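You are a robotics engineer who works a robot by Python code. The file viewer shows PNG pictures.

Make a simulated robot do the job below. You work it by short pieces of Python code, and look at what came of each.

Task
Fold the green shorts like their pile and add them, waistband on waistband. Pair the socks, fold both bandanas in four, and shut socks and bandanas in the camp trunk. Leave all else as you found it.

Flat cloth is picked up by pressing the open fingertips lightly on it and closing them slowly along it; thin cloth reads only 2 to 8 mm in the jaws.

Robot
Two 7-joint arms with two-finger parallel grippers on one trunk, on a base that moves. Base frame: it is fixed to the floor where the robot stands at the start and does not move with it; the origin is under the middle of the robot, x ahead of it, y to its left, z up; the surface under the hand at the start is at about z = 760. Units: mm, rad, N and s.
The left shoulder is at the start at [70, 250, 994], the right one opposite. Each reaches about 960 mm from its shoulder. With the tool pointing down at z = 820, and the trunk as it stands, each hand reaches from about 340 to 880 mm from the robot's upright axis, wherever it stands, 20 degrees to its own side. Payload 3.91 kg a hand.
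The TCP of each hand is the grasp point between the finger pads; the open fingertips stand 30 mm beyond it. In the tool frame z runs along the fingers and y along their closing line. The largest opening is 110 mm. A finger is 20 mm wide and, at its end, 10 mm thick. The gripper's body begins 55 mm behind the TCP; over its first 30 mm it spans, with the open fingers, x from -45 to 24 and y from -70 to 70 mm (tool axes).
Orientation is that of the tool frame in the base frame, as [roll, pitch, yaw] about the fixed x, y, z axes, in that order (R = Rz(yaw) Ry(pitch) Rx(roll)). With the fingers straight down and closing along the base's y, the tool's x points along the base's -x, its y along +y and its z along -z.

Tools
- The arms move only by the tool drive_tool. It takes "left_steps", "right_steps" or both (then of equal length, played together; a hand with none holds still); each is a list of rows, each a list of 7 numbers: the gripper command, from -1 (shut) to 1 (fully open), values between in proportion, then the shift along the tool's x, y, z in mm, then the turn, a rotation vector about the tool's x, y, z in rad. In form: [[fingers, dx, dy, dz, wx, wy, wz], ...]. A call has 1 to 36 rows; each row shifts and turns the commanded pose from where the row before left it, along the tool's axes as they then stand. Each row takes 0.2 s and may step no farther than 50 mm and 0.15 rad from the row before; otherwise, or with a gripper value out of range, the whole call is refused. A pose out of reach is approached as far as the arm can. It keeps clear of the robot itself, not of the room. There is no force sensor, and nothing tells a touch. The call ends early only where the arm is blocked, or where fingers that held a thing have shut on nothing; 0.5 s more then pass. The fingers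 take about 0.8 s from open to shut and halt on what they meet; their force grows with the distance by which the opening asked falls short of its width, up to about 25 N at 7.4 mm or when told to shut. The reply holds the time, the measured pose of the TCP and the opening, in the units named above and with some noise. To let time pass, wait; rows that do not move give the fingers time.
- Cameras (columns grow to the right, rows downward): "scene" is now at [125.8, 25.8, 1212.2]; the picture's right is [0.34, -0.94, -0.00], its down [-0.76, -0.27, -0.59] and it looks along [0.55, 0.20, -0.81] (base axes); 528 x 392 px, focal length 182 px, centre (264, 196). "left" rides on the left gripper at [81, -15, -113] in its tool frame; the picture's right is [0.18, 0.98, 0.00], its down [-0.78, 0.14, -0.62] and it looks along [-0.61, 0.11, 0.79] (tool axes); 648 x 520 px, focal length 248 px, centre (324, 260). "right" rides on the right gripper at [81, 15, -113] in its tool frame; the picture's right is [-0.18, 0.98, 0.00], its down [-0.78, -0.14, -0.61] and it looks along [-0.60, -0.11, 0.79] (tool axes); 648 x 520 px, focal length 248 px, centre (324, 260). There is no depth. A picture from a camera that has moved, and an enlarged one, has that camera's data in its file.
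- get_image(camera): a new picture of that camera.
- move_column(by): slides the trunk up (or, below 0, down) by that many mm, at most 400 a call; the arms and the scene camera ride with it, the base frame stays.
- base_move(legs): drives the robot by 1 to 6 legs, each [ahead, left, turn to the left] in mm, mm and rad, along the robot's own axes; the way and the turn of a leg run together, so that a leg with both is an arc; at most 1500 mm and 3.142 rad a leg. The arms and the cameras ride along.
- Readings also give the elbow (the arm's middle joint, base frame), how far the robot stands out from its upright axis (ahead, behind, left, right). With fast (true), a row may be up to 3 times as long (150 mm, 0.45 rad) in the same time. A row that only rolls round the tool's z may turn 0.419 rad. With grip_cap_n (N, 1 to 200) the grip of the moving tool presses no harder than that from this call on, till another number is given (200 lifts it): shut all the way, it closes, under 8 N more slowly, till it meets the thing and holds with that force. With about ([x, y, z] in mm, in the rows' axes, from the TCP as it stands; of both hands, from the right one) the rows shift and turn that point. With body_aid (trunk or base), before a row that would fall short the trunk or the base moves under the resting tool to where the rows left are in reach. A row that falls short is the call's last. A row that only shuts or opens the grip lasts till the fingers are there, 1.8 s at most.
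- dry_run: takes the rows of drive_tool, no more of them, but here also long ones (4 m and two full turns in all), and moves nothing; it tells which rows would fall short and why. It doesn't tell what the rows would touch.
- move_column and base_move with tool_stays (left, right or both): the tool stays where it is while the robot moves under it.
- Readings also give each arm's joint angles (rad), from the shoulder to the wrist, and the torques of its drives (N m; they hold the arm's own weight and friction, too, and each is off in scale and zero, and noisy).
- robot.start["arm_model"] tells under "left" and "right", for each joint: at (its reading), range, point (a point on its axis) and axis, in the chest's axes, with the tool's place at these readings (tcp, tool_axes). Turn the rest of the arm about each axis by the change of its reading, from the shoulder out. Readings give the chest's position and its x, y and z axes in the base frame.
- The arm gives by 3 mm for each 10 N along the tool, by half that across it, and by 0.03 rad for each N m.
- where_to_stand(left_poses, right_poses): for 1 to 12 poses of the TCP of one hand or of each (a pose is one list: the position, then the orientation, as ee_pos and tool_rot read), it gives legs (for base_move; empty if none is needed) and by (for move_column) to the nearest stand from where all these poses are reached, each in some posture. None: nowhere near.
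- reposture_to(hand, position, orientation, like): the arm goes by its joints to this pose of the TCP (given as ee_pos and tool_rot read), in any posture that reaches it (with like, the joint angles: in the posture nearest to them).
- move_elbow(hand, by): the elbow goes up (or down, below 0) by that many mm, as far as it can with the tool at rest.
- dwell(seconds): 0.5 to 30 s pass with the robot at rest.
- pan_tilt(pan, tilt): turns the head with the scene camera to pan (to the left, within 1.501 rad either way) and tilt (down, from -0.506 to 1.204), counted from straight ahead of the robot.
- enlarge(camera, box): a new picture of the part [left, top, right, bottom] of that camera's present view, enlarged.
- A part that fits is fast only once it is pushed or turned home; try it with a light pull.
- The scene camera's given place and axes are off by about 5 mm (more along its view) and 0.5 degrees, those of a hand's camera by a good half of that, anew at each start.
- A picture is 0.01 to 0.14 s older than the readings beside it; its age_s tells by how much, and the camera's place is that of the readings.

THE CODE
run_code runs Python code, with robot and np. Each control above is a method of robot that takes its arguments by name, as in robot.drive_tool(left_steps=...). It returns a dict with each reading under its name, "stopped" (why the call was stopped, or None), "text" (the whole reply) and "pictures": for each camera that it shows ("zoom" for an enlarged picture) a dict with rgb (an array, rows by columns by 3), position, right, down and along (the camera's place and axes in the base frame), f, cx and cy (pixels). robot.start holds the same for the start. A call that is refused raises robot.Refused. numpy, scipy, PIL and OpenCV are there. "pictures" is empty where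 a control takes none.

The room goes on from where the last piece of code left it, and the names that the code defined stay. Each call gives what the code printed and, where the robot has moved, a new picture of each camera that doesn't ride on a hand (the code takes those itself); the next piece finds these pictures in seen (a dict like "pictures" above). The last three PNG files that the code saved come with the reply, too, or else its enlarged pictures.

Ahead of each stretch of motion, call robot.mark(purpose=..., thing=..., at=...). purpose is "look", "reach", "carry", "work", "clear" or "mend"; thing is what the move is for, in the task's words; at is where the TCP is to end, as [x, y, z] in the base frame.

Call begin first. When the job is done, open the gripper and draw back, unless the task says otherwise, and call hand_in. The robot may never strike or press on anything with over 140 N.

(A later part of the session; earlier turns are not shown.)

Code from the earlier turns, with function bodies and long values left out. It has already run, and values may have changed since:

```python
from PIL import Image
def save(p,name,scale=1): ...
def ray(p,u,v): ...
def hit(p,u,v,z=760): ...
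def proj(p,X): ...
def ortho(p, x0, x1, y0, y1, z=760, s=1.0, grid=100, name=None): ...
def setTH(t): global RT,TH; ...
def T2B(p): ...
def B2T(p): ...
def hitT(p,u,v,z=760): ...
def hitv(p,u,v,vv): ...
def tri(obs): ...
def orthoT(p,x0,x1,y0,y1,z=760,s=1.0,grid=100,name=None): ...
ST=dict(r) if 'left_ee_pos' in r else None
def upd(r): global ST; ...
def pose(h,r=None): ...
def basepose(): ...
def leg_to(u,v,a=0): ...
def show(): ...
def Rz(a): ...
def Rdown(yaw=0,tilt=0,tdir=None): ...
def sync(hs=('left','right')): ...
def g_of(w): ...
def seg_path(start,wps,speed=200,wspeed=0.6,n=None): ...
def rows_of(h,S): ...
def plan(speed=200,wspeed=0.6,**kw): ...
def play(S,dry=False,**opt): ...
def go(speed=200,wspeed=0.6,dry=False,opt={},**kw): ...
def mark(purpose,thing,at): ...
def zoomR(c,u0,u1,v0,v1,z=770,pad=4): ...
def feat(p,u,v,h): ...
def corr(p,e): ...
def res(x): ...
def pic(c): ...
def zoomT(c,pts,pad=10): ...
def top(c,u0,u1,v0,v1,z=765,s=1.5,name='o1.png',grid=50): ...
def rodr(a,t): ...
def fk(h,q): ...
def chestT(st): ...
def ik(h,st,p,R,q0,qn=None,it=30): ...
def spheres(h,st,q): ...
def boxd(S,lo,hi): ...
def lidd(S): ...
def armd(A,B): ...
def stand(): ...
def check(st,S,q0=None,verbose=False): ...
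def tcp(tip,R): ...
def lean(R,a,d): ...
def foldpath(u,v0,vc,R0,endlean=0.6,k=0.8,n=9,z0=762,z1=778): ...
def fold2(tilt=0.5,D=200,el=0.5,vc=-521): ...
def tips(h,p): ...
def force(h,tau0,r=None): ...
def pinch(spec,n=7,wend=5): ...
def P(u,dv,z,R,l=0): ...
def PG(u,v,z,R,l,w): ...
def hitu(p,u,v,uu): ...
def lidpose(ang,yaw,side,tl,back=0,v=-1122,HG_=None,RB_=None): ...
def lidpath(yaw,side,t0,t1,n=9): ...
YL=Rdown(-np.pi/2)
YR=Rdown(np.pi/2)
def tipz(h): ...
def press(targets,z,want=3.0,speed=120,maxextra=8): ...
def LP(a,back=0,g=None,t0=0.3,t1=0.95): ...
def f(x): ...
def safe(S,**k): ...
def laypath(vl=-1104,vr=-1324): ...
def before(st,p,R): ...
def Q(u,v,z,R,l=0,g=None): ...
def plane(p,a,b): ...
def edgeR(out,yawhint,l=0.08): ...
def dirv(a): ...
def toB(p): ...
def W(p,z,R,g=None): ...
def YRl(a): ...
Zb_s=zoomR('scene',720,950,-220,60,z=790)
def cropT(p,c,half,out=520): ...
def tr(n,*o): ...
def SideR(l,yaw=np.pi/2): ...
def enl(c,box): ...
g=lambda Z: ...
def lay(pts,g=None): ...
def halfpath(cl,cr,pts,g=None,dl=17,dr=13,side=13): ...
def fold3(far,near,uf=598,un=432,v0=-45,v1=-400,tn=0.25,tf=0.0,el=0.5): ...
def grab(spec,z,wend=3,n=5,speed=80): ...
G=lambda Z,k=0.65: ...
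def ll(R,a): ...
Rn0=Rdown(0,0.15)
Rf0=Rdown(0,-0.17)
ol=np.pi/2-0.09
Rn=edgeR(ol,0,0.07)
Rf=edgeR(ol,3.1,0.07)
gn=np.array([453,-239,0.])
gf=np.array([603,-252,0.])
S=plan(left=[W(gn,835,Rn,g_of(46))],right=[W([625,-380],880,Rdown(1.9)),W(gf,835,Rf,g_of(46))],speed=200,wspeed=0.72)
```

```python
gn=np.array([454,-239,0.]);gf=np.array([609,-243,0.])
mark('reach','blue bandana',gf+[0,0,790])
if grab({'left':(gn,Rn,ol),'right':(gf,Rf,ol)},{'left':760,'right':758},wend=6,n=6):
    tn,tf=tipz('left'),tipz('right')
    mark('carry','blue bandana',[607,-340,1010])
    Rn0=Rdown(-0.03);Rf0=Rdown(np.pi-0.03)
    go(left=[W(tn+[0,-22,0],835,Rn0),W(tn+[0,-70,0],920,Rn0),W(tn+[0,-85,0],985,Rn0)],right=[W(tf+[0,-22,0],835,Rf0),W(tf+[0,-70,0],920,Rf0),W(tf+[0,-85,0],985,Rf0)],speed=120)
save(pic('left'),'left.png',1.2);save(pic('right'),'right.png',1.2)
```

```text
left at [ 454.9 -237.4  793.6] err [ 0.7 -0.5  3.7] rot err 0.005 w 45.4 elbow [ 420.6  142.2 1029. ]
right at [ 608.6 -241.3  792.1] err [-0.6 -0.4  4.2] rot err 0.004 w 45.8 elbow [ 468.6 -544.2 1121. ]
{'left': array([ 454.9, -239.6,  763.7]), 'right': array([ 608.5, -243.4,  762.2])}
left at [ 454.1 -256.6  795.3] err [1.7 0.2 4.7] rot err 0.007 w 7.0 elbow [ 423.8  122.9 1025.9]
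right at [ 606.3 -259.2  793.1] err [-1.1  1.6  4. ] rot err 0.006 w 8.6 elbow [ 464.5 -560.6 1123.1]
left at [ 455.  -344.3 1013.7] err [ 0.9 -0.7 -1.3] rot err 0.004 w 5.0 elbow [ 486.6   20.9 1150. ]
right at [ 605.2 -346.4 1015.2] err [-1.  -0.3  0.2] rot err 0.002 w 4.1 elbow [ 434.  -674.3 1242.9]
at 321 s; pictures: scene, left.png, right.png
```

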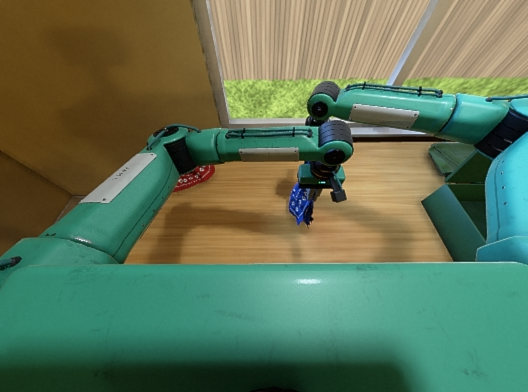

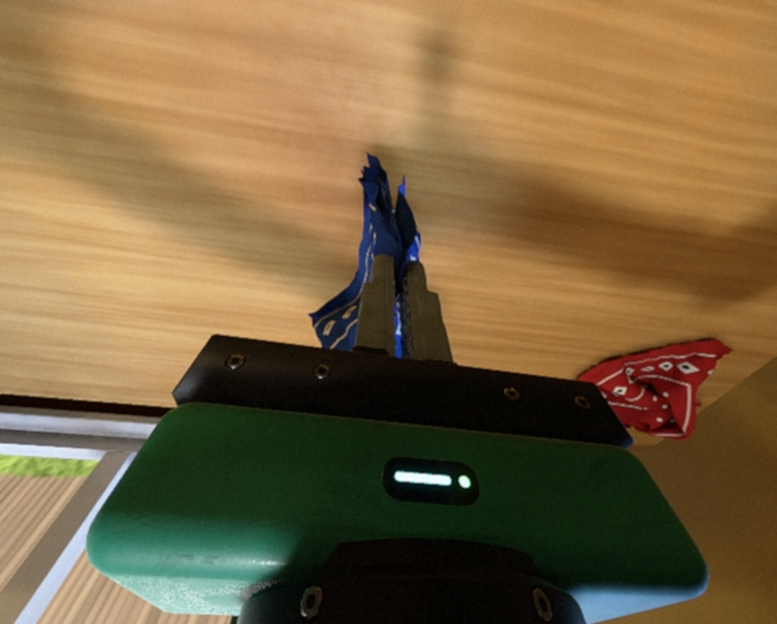

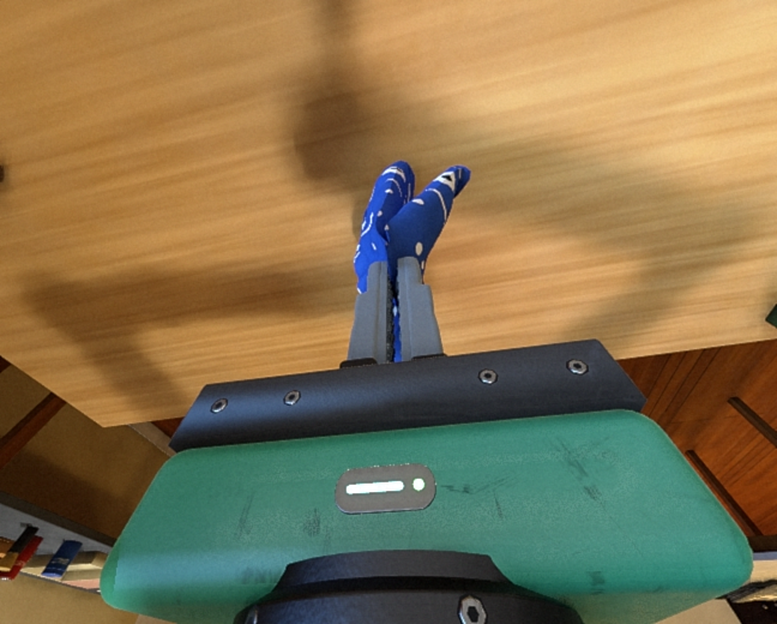

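```python
def pair(c,ang,z,sep=152,l=0,g=None):
    """two hands holding an edge; ang = direction of the edge's outer normal"""
    c=np.array([c[0],c[1],0.]);e=dirv(ang+np.pi/2)
    return W(c+e*sep/2,z,lean(Rz(ang)@YL,l,ang),g),W(c-e*sep/2,z,lean(Rz(ang)@YR,l,ang),g)
def pairs(L):
    P=[pair(*a) if isinstance(a,tuple) else a for a in L];return dict(left=[p[0] for p in P],right=[p[1] for p in P])
st=(-60,-890,0)
cb,_=before(st,[350,-1150,0],np.eye(3));c0=(tipz('left')+tipz('right'))/2
mark('carry','blue bandana',[350,-1226,1135])
L=[(c0[:2]+(cb[:2]-c0[:2])*s,(np.pi/2-0.03)*(1-s),985+120*s) for s in np.linspace(0,1,7)[1:]]
S=plan(speed=180,wspeed=0.6,**pairs(L))
print(check((*st,ST['chest position'][2]),pairs([((350,-1150),0,1105),((320,-1150),0,950),((480,-1150),0,780)]),{h:ST[h+'_joint angles'] for h in('left','right')}))
if safe(S):
    play(S)
    upd(robot.base_move(legs=[leg_to(*st)]));sync();show()
    save(pic('left'),'left.png',1.2);save(pic('right'),'right.png',1.2)
    Zc=zoomT('scene',[(350,-1000,1140),(350,-1300,1140),(270,-900,760),(270,-1350,890)]);save(Zc,'z1.png',2)
```

```text
(np.float64(0.4), 48, 1, 156)
check [0.5, 36.0, 220.0, 159.0]
every row is in reach
left at [ 439.7 -383.3 1133.7] err [ 0.3 -1.4 -1.3] rot err 0.005 w 4.1 elbow [ 494.5  -19.8 1270.1]
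right at [ 438.8 -534.1 1135.4] err [-0.5 -0.3  0.4] rot err 0.004 w 4.1 elbow [ 224.  -831.6 1277. ]
left [  344.  -1109.   1133.4] z [0.0, 0.0, -1.0] y [1.0, -0.01, 0.0] w 4.1 elbow [ 403.2 -746.1 1270. ] q [1.611, -0.122, -1.412, 1.662, 1.618, -1.723, 0.218]
right [  340.9 -1260.4  1134.6] z [-0.0, 0.0, -1.0] y [-1.0, 0.02, 0.0] w 4.1 elbow [  122.1 -1554.9  1276.8] q [1.778, 1.304, -1.552, 2.3, 1.759, -1.698, -0.557]
base [-65.316, -919.777, -0.007] chest z 1250.3 t 329.0 stopped None
at 329 s; pictures: scene, left.png, right.png, z1.png
```

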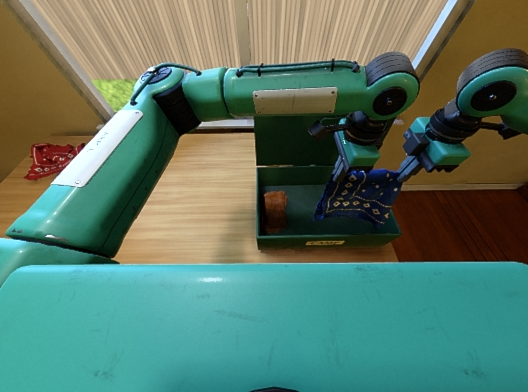

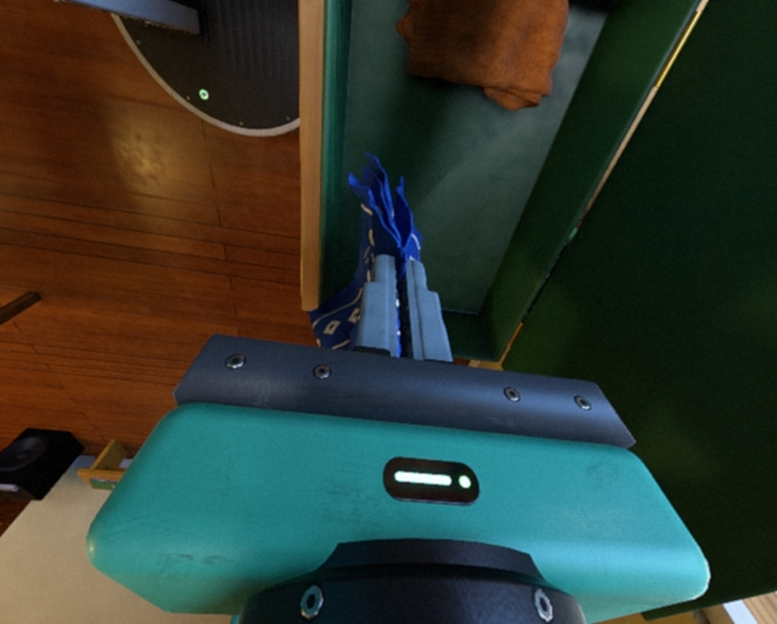

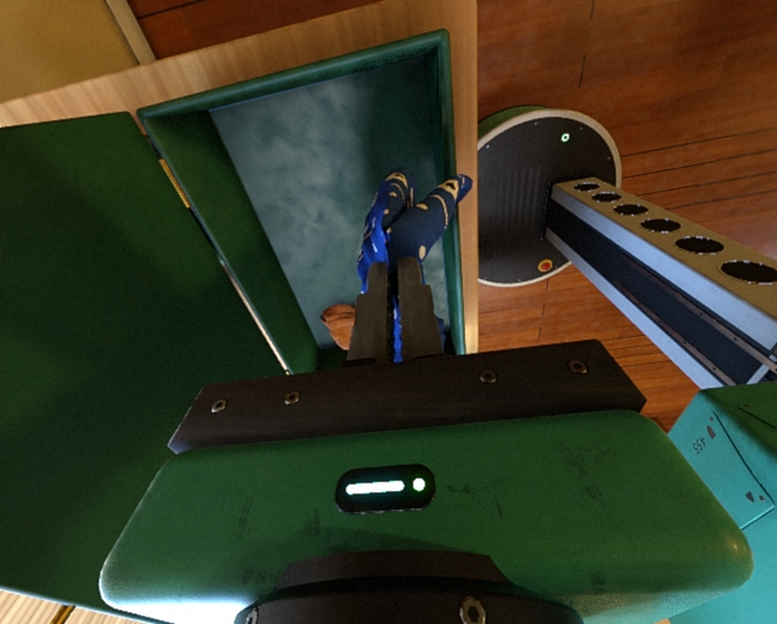

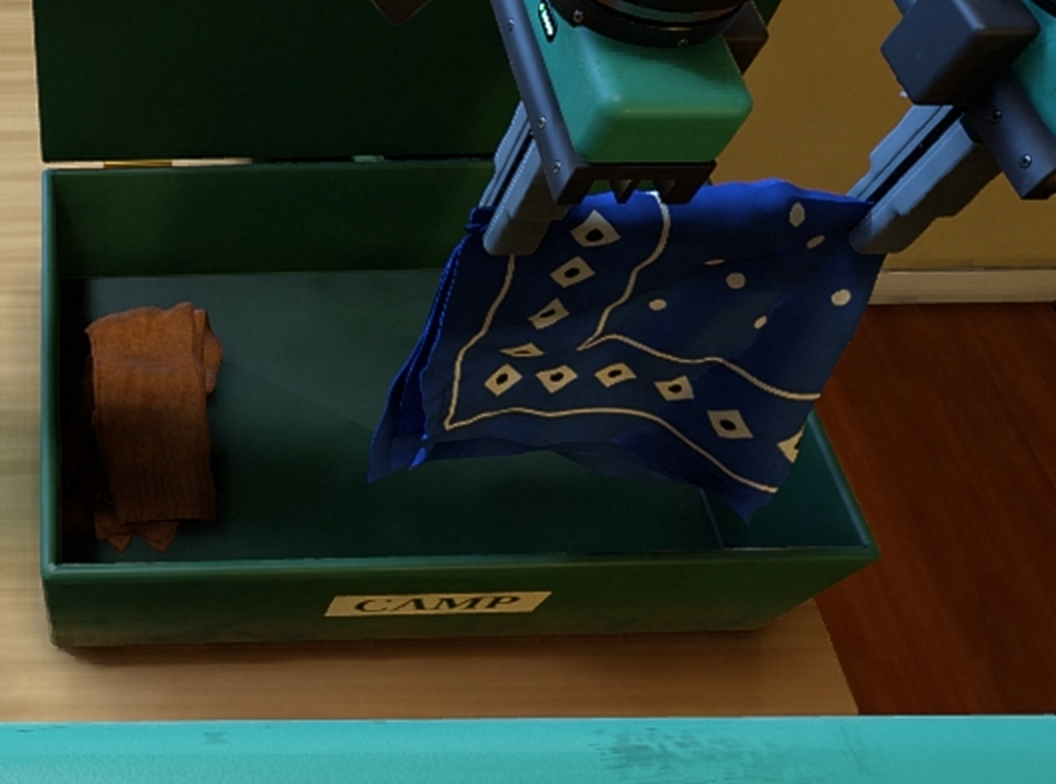

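```python
mark('carry','blue bandana',[485,-1231,808])
vcn=-1155
S=plan(speed=120,**pairs([((365,vcn),0,1050),((345,vcn),0,985),((335,vcn),0,945),((365,vcn),0,905),((440,vcn),0,835,152,0.05),((490,vcn),0,780,152,0.15)]))
if safe(S):
    play(S)
    save(pic('left'),'left.png',1.2);save(pic('right'),'right.png',1.2)
    save(zoomR('scene',270,570,-1350,-900,z=800),'z1.png',2)
```

```text
check [0.5, 47.0, 10.0, 176.0]
every row is in reach
left at [  485.7 -1078.7   810.3] err [0.2 0.3 0.6] rot err 0.006 w 4.1 elbow [ 381.7 -732.4 1112.9]
right at [  485.  -1230.    810.8] err [-0.5  1.   1.1] rot err 0.005 w 4.1 elbow [  241.2 -1483.9  1166. ]
at 333 s; pictures: scene, left.png, right.png, z1.png
```

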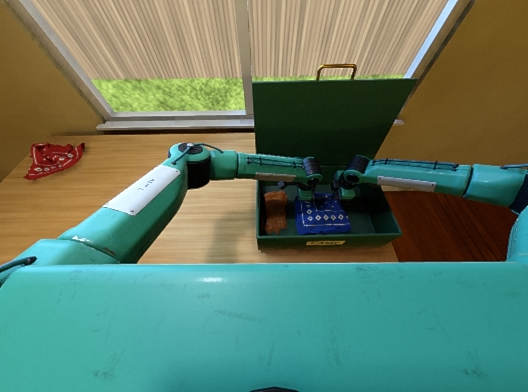

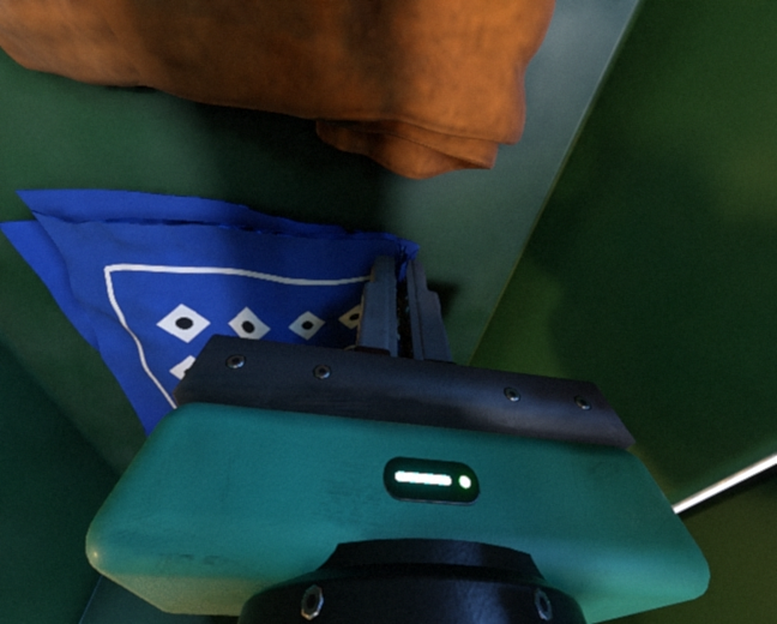

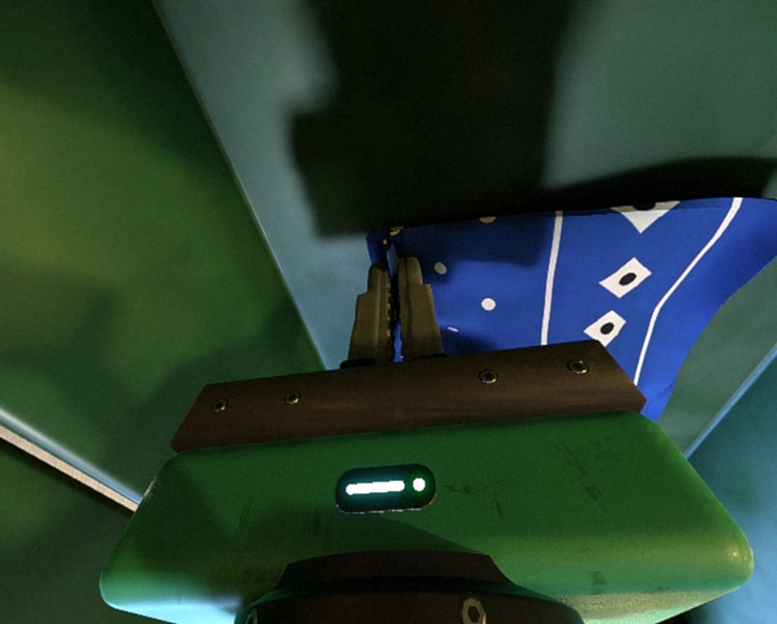

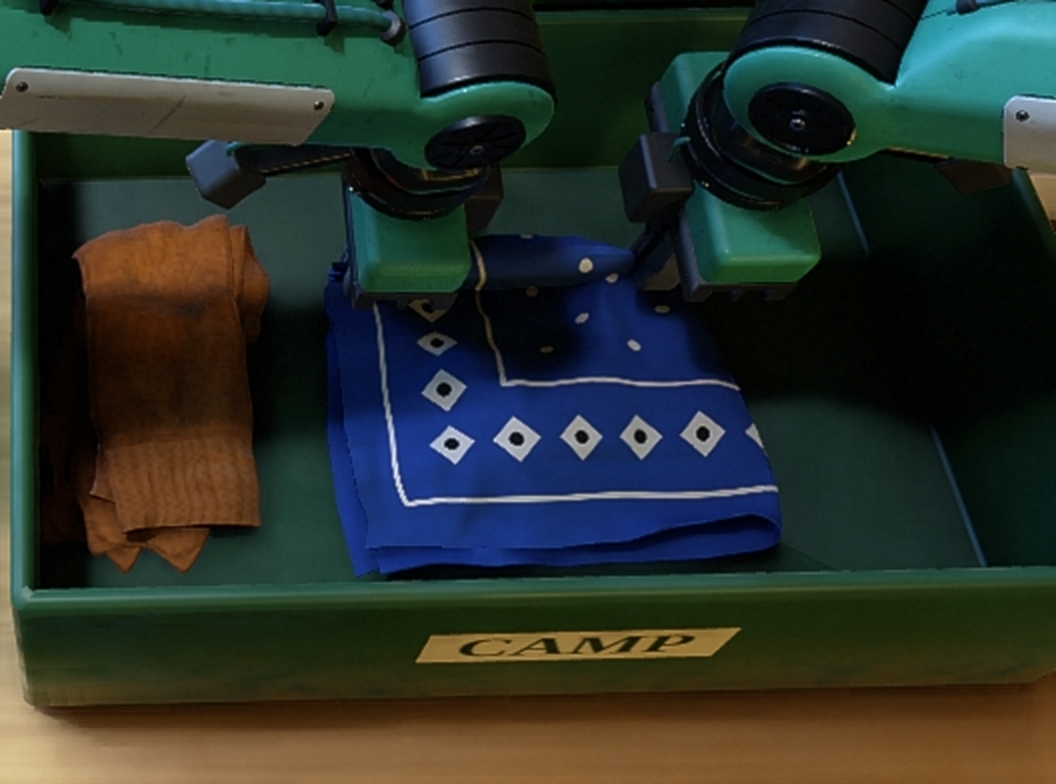

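```python
mark('clear','blue bandana',[420,-1231,1010])
play(plan(speed=45,**pairs([((498,vcn),0,779,152,0.22,g_of(22)),((524,vcn),0,784,152,0.38,g_of(26))])))
S=plan(speed=180,**pairs([((505,vcn),0,850,152,0.3),((430,vcn),0,980,200,0.05)]))
if safe(S):
    play(S)
    top('left',260,590,-1360,-880,z=772,s=2.5,name='o1.png');top('right',260,590,-1360,-880,z=772,s=2.5,name='o2.png')
    Zr_far=zoomR('scene',620,930,30,370,z=780);save(Zr_far,'z1.png',2)
```

```text
left at [  512.9 -1078.6   812.1] err [-0.   0.4  0.2] rot err 0.002 w 26.2 elbow [ 385.1 -735.  1124. ]
right at [  513.5 -1229.8   812.5] err [0.6 1.2 0.6] rot err 0.006 w 23.0 elbow [  232.2 -1487.8  1157.1]
check [0.5, 48.0, 9.0, 258.0]
every row is in reach
left at [  429.  -1054.6  1010.5] err [0.5 0.4 0.5] rot err 0.004 w 26.2 elbow [ 408.5 -681.8 1213. ]
right at [  429.1 -1254.1  1010.6] err [0.6 0.9 0.6] rot err 0.002 w 26.2 elbow [  178.5 -1533.7  1247. ]
at 337 s; pictures: scene, o1.png, o2.png, z1.png
```

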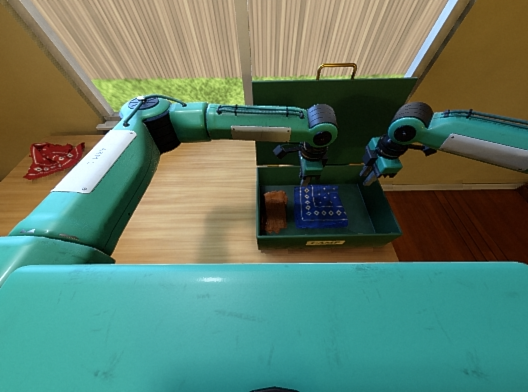

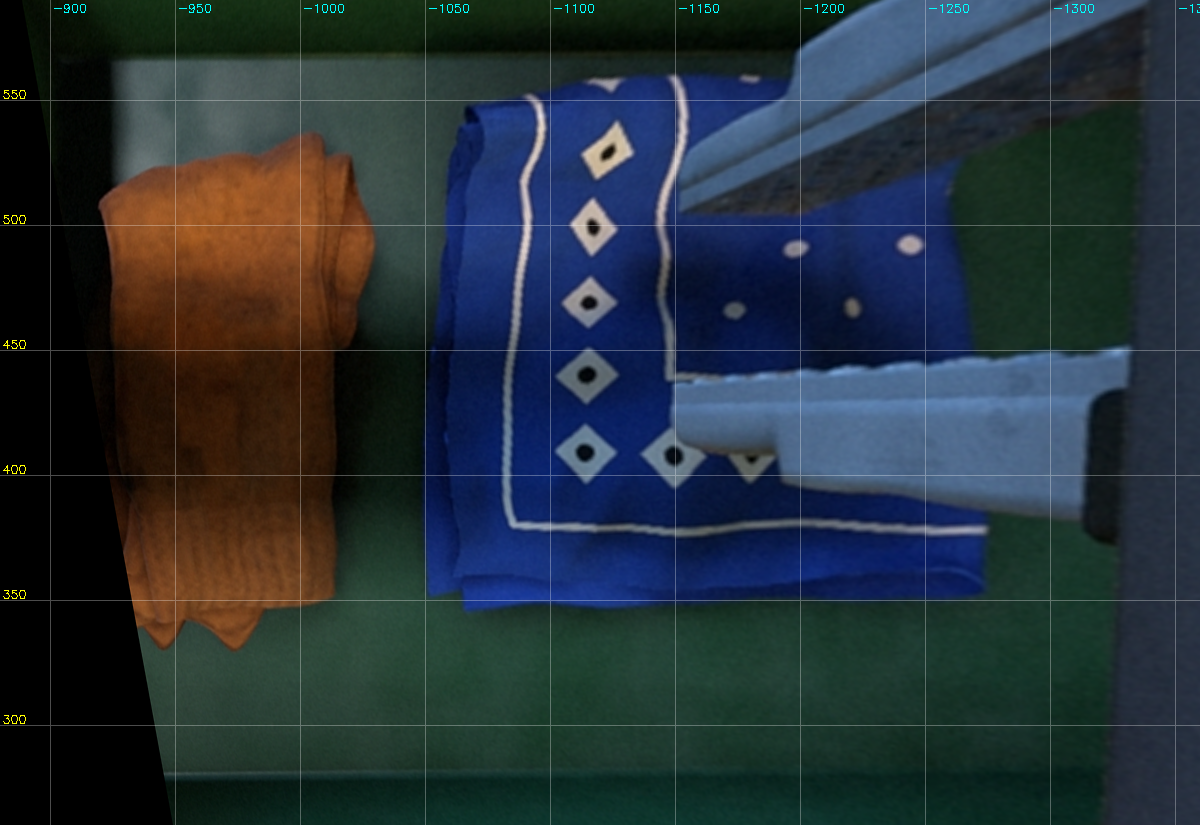

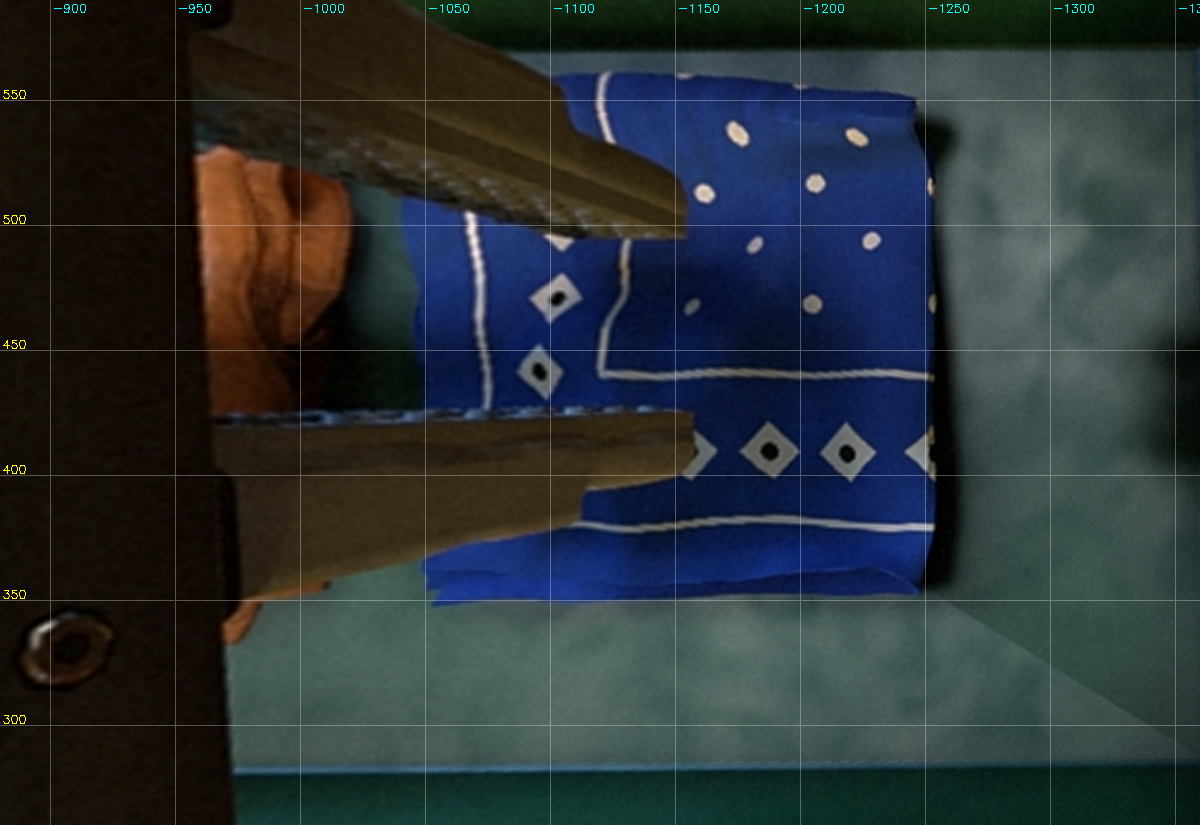

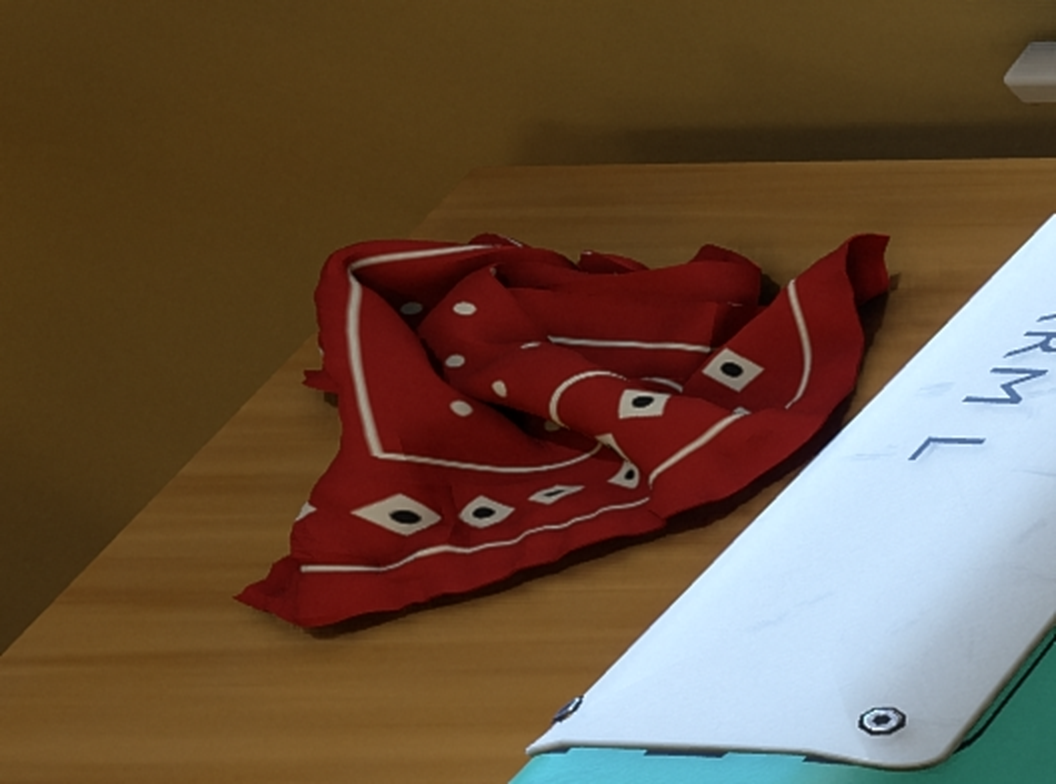

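```python
st=(65,0,0)
mark('reach','red bandana',[650,262,900])
RA=Rdown(-1.0)
pL,RL_=before(st,tcp([640,262,880],RA),RA)
S=plan(left=[W([440,-850],975,YL),(pL,RL_,g_of(38))],right=[W([420,-1100],1000,Rdown(0.9),g_of(40))],speed=220)
if safe(S):
    play(S)
    upd(robot.base_move(legs=[leg_to(*st)]));sync();show()
    RB_=SideR(0.7,0.35)
    S=plan(right=[(tcp(np.array([880,66,785.])-RB_[:,2]*110,RB_),RB_,g_of(40))],speed=200)
    if safe(S):
        play(S)
        ZA=top('left',580,740,180,340,z=763,s=5,name='o1.png',grid=20)
        ZB=zoomR('right',820,920,20,130,z=780);Image.fromarray(G(ZB)).resize((972,780)).save('z1.png')
        ZBs=zoomR('scene',820,920,20,130,z=780);Image.fromarray(G(ZBs)).resize((1056,784)).save('z2.png')
```

```text
check [0.4, 111.0, 77.0, 261.0]
every row is in reach
left at [ 512.  -662.5  909.1] err [ 0.4 -0.7 -0.9] rot err 0.002 w 37.2 elbow [ 277.4 -383.3 1181.1]
right at [  419.8 -1099.7  1030.3] err [-0.2  0.3  0.3] rot err 0.005 w 41.0 elbow [  294.3 -1448.6  1248. ]
left [633.8 275.9 909.8] z [-0.0, 0.0, -1.0] y [0.83, 0.56, 0.0] w 37.2 elbow [ 391.9  549.4 1180.9] q [1.318, 0.869, -1.62, 1.768, 1.358, -1.367, -0.072]
right [ 553.6 -163.8 1029.6] z [0.0, -0.0, -1.0] y [-0.8, 0.6, -0.0] w 41.0 elbow [ 438.1 -515.2 1248.1] q [1.567, 0.798, -1.648, 2.101, 1.522, -1.506, 0.394]
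base [64.548, 1.67, 0.015] chest z 1250.0 t 346.0 stopped None
check [0.3, 1000000000.0, 359.0, 267.0]
every row is in reach
right at [794.9  35.6 892. ] err [-0.4  0.5 -0.1] rot err 0.004 w 41.0 elbow [ 509.2 -329.1 1117. ]
at 348 s; pictures: scene, o1.png, z1.png, z2.png
```

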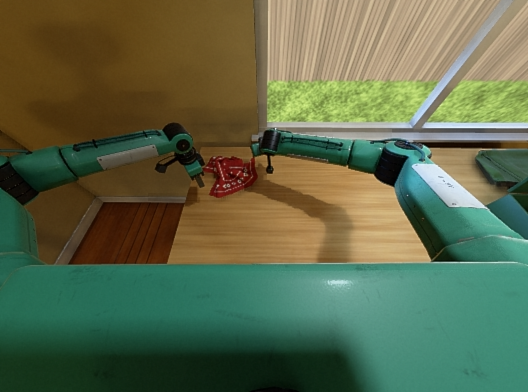

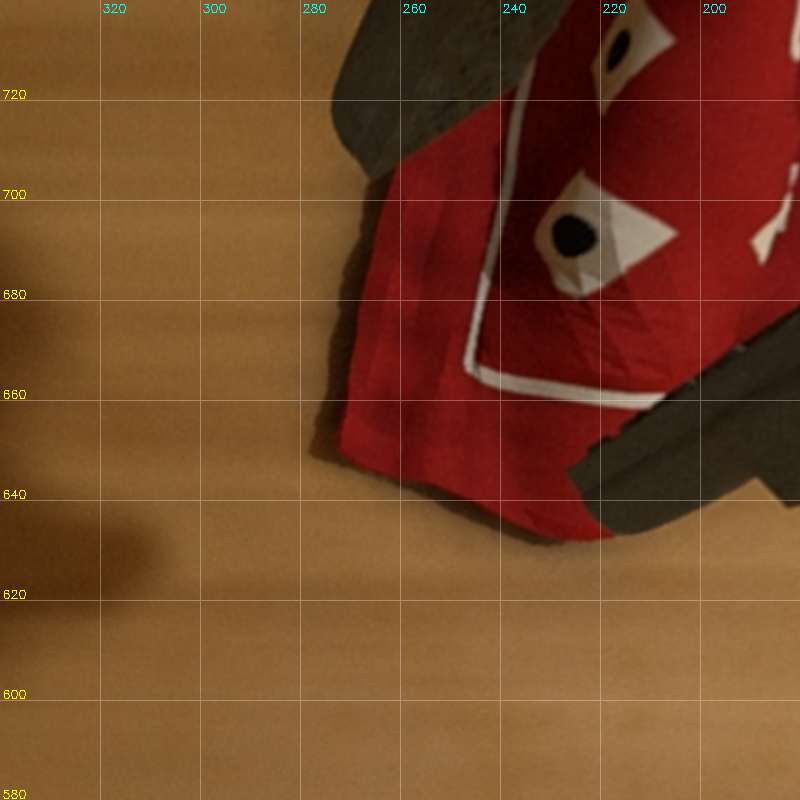

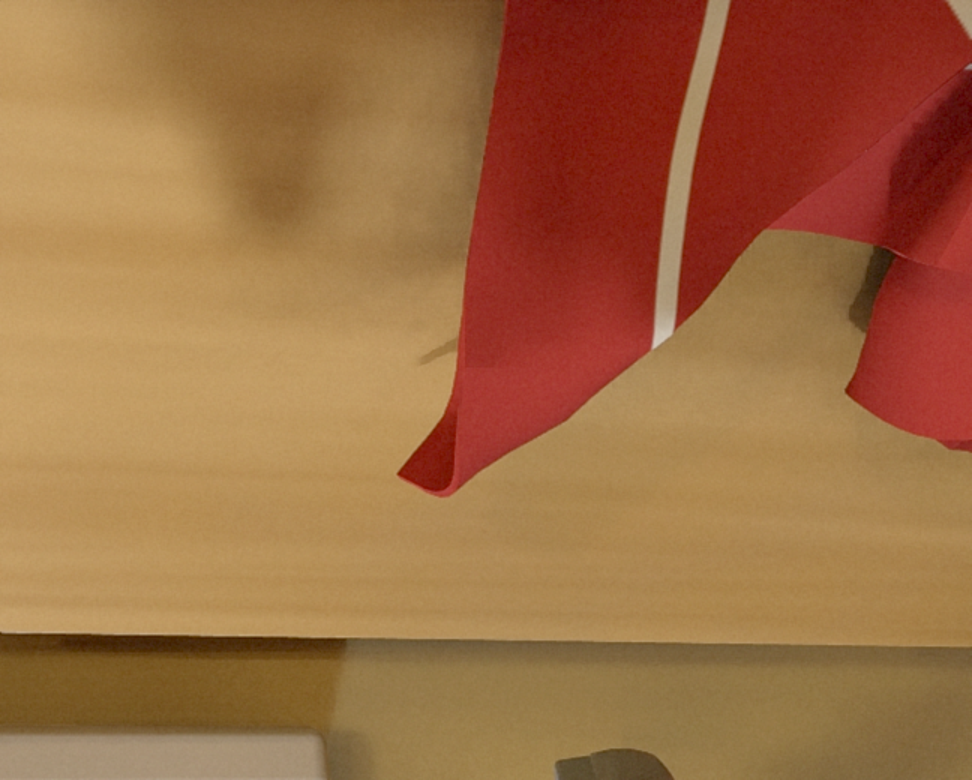

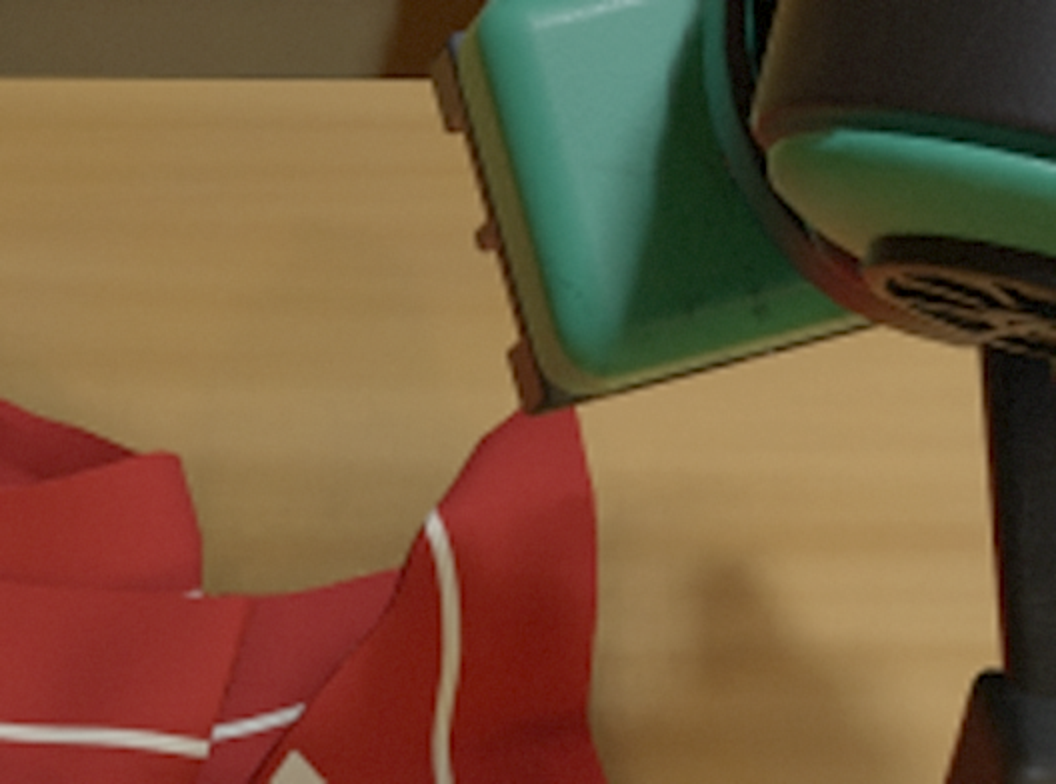

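```python
ZBl=zoomR('left',820,920,20,130,z=780);Image.fromarray(G(ZBl)).resize((972,780)).save('z1.png')
tr('tip',(ZB,398/1.5,476/1.5),(Zr_far,889/2,236/2))
tr('fold',(ZB,448/1.5,496/1.5),(Zr_far,853/2,236/2))
tr('line end',(ZB,663/1.5,342/1.5),(Zr_far,792/2,280/2),(ZBs,216,257))
tr('tipZb',(ZB,398/1.5,476/1.5),(Zb_s,121/2,316/2))
tr('foldZb',(ZB,448/1.5,496/1.5),(Zb_s,104/2,315/2))
```

```text
tip [870.8  70.5 784.5] 0.4
fold [857.5  72.5 796.3] 0.2
line end [829.4  92.4 792.7] 3.4
tipZb [871.6  70.1 784. ] 2.5
foldZb [859.8  72.  795.2] 6.3
at 348 s; pictures: z1.png
```

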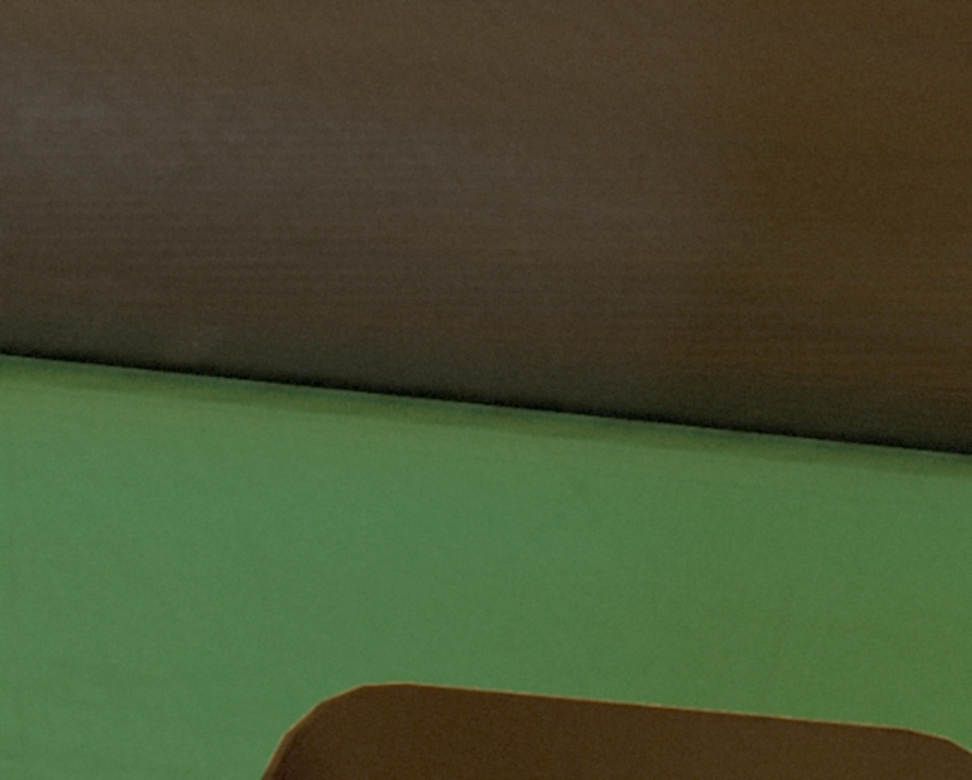

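```python
def laypts(pts,vl,vr,YRr): return dict(left=[Q(u,vl,z,YL,l,-1) for u,z,l in pts],right=[Q(u,vr,z,YRr,l,-1) for u,z,l in pts])
pts=[(480,1230,.45),(445,1195,0.3),(435,1160,0.2),(485,1115,0.1),(580,1035,0.05),(695,935,0),(600,935,0.05),(520,870,0.3),(455,772,0.6),(420,776,0.4)]
q0={'left':ST['left_joint angles'],'right':[1.6,0.6,-1.6,1.6,1.6,-1.6,2.5]}
print(check((29,-200,0,1250),laypts(pts,-14,-386,YL),q0,verbose=True))
RB_=SideR(0.7,0.08);oa=np.pi-0.33;RA=edgeR(oa,-1.9,0.03);gA=np.array([653,256,0.]);gB=np.array([872,76,773.])
S=plan(left=[W(gA,790,RA,g_of(34)),W(gA,768,RA),W(gA,759,RA)],right=[(tcp(gB-RB_[:,2]*45,RB_),RB_,g_of(36)),(tcp(gB,RB_),RB_)],speed=80)
print(safe(S))
```

```text
0 {'left': ([1.98, 0.89, -1.4, 2.33, 1.64, -1.69, -0.13], [344.0, 348.0, 1360.0]), 'right': ([1.99, 0.89, -1.41, 2.33, 1.65, -1.68, 2.97], [343.0, -748.0, 1362.0])} 8.8 219 285
1 {'left': ([1.95, 0.9, -1.43, 2.37, 1.75, -1.67, -0.08], [345.0, 351.0, 1351.0]), 'right': ([2.02, 0.9, -1.51, 2.37, 1.76, -1.63, 2.97], [337.0, -752.0, 1366.0])} 15.8 218 285
2 {'left': ([1.89, 0.9, -1.47, 2.38, 1.76, -1.65, -0.08], [349.0, 352.0, 1334.0]), 'right': ([2.0, 0.9, -1.6, 2.38, 1.78, -1.57, 2.97], [339.0, -752.0, 1359.0])} 15.8 218 285
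3 {'left': ([1.79, 0.87, -1.56, 2.22, 1.69, -1.61, -0.21], [367.0, 343.0, 1309.0]), 'right': ([1.82, 0.87, -1.6, 2.22, 1.7, -1.58, 2.92], [365.0, -743.0, 1317.0])} 15.8 218 251
4 {'left': ([1.67, 0.77, -1.68, 1.93, 1.57, -1.49, -0.42], [399.0, 315.0, 1277.0]), 'right': ([1.61, 0.77, -1.61, 1.92, 1.55, -1.53, 2.72], [400.0, -716.0, 1263.0])} 15.8 218 222
5 {'left': ([1.53, 0.57, -1.75, 1.44, 1.56, -1.36, -0.7], [446.0, 250.0, 1231.0]), 'right': ([1.45, 0.58, -1.63, 1.44, 1.49, -1.43, 2.44], [443.0, -653.0, 1207.0])} 15.8 218 222
6 {'left': ([1.56, 0.72, -1.81, 1.83, 1.45, -1.32, -0.44], [413.0, 300.0, 1242.0]), 'right': ([1.42, 0.74, -1.62, 1.83, 1.38, -1.43, 2.68], [406.0, -704.0, 1202.0])} 15.8 218 216
7 {'left': ([1.49, 0.8, -2.0, 2.16, 0.91, -1.18, -0.01], [391.0, 323.0, 1219.0]), 'right': ([1.16, 0.85, -1.61, 2.16, 0.85, -1.38, 2.96], [355.0, -738.0, 1137.0])} 15.8 218 216
8 {'left': ([1.21, 0.74, -2.21, 2.21, 0.13, -1.3, 0.43], [382.0, 307.0, 1131.0]), 'right': ([0.45, 0.85, -1.33, 2.21, 0.03, -1.35, 2.97], [226.0, -738.0, 1002.0])} 15.8 218 216
9 {'left': ([1.31, 0.73, -2.26, 2.26, 0.38, -1.23, 0.4], [395.0, 304.0, 1158.0]), 'right': ([0.55, 0.87, -1.39, 2.26, 0.29, -1.43, 2.97], [245.0, -743.0, 1019.0])} 15.8 218 216
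(np.float64(15.8), 218, 216, 104)
check [0.5, 81.0, 518.0, 243.0]
every row is in reach
True
at 348 s; pictures: scene
```

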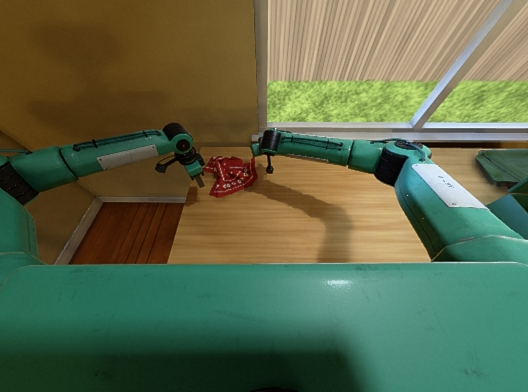

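```python
mark('reach','red bandana',tcp(gB,RB_))
play(S)
print(tipz('left'),tipz('right'))
Image.fromarray(G(enl('right',[230,120,430,290]))).resize((972,780)).save('z1.png');Image.fromarray(G(enl('left',[230,120,430,290]))).resize((972,780)).save('z2.png')
```

```text
left at [652.5 256.8 793.1] err [0.4 0.5 4.1] rot err 0.008 w 34.1 elbow [ 415.5  510.2 1134.9]
right at [852.8  74.8 796. ] err [0.1 0.4 0.1] rot err 0.004 w 35.0 elbow [ 493.2 -194.8 1069.9]
[653.5 256.3 763.1] [872.1  76.4 773.1]
at 351 s; pictures: scene, z1.png, z2.png
```

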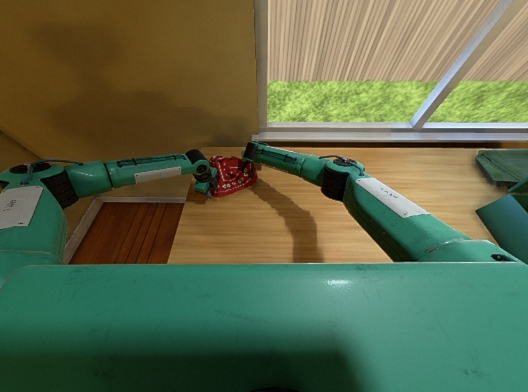

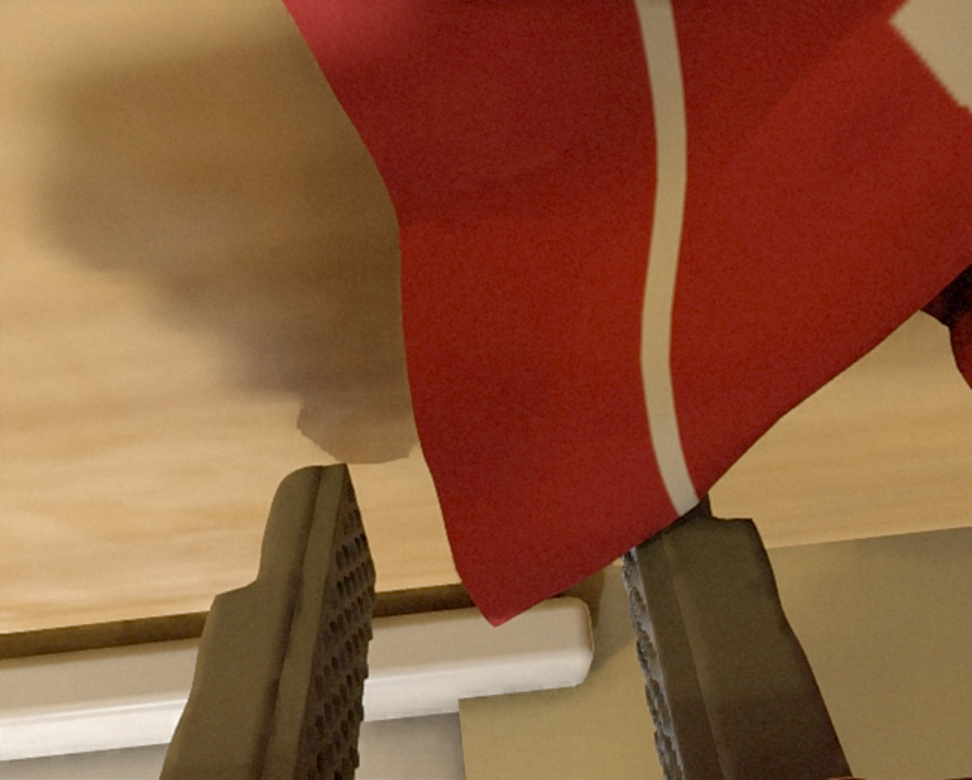

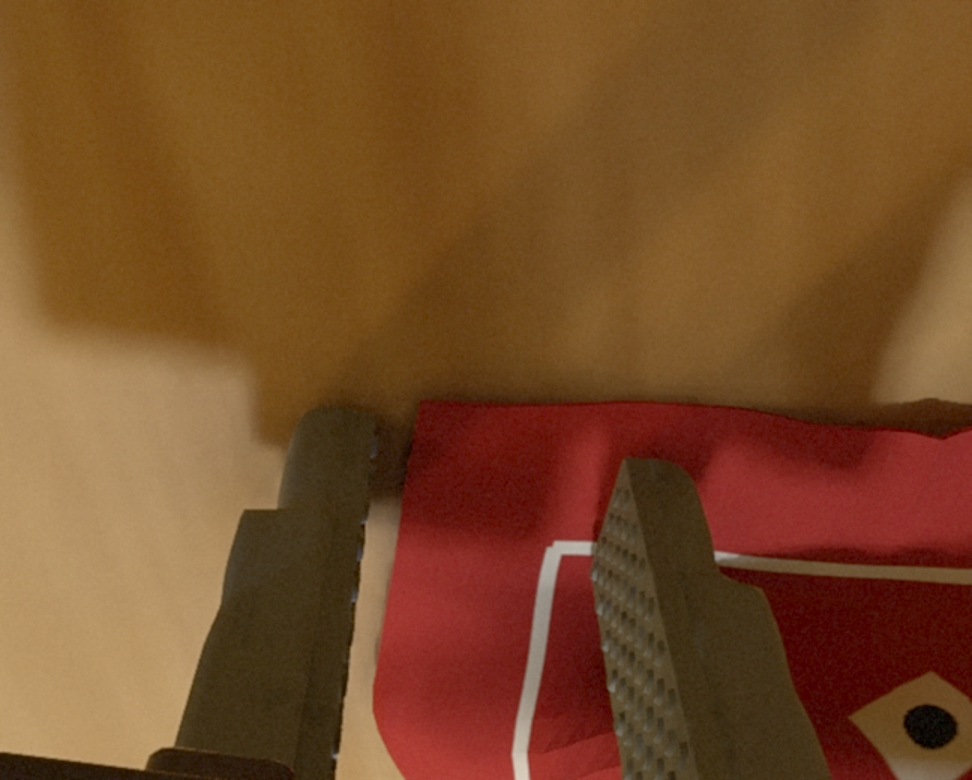

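```python
mark('work','red bandana',[560,-90,1250])
pinch({'left':(-dirv(oa),1),'right':(None,0)},n=5,wend=2)
Image.fromarray(G(enl('right',[230,120,430,290]))).resize((972,780)).save('z0.png')
YR2=Rdown(-1.2)
if min(ST['left_gripper_width'],ST['right_gripper_width'])>0.8:
    S=plan(left=[W([660,250],860,Rdown(-1.8)),W([640,225],1050,lean(Rdown(-1.65),0.15,0)),W([560,190],1230,lean(YL,0.35,0))],
           right=[W([845,55],870,SideR(0.62,0.0)),W([730,-75],1050,lean(Rdown(-0.6),0.45,0)),W([560,-165],1230,lean(YR2,0.35,0))],speed=160)
    d=[np.linalg.norm(a[0]+30*a[1][:,2]-b[0]-30*b[1][:,2]) for a,b in zip(S['left'],S['right'])];print(np.round(d))
    if max(d)<370 and safe(S):
        play(S)
        save(pic('left'),'left.png',1.2)
        Zc=zoomT('scene',[(560,260,1270),(560,-240,1270),(520,260,760),(520,-240,760)]);save(Zc,'z1.png',2)
```

```text
left at [667.3 251.9 793.6] err [-0.   0.8  3.6] rot err 0.004 w 2.6 elbow [ 424.1  499.3 1133. ]
right at [852.2  75.7 795.9] err [-0.6  1.3 -0. ] rot err 0.005 w 1.9 elbow [ 493.7 -192.9 1068.9]
[268. 268. 269. 269. 271. 275. 280. 287. 294. 301. 309. 314. 320. 325.
 331. 336. 341. 346. 350. 354. 355.]
check [0.5, 77.0, 380.0, 222.0]
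every row is in reach
left at [ 549.8  190.5 1257.8] err [ 0.1  0.5 -0.4] rot err 0.001 w 2.6 elbow [ 396.   538.  1341.9]
right at [ 547.9 -164.2 1258.3] err [-1.8  0.8  0.1] rot err 0.006 w 1.9 elbow [ 423.7 -516.3 1338.2]
at 358 s; pictures: scene, z0.png, left.png, z1.png
```

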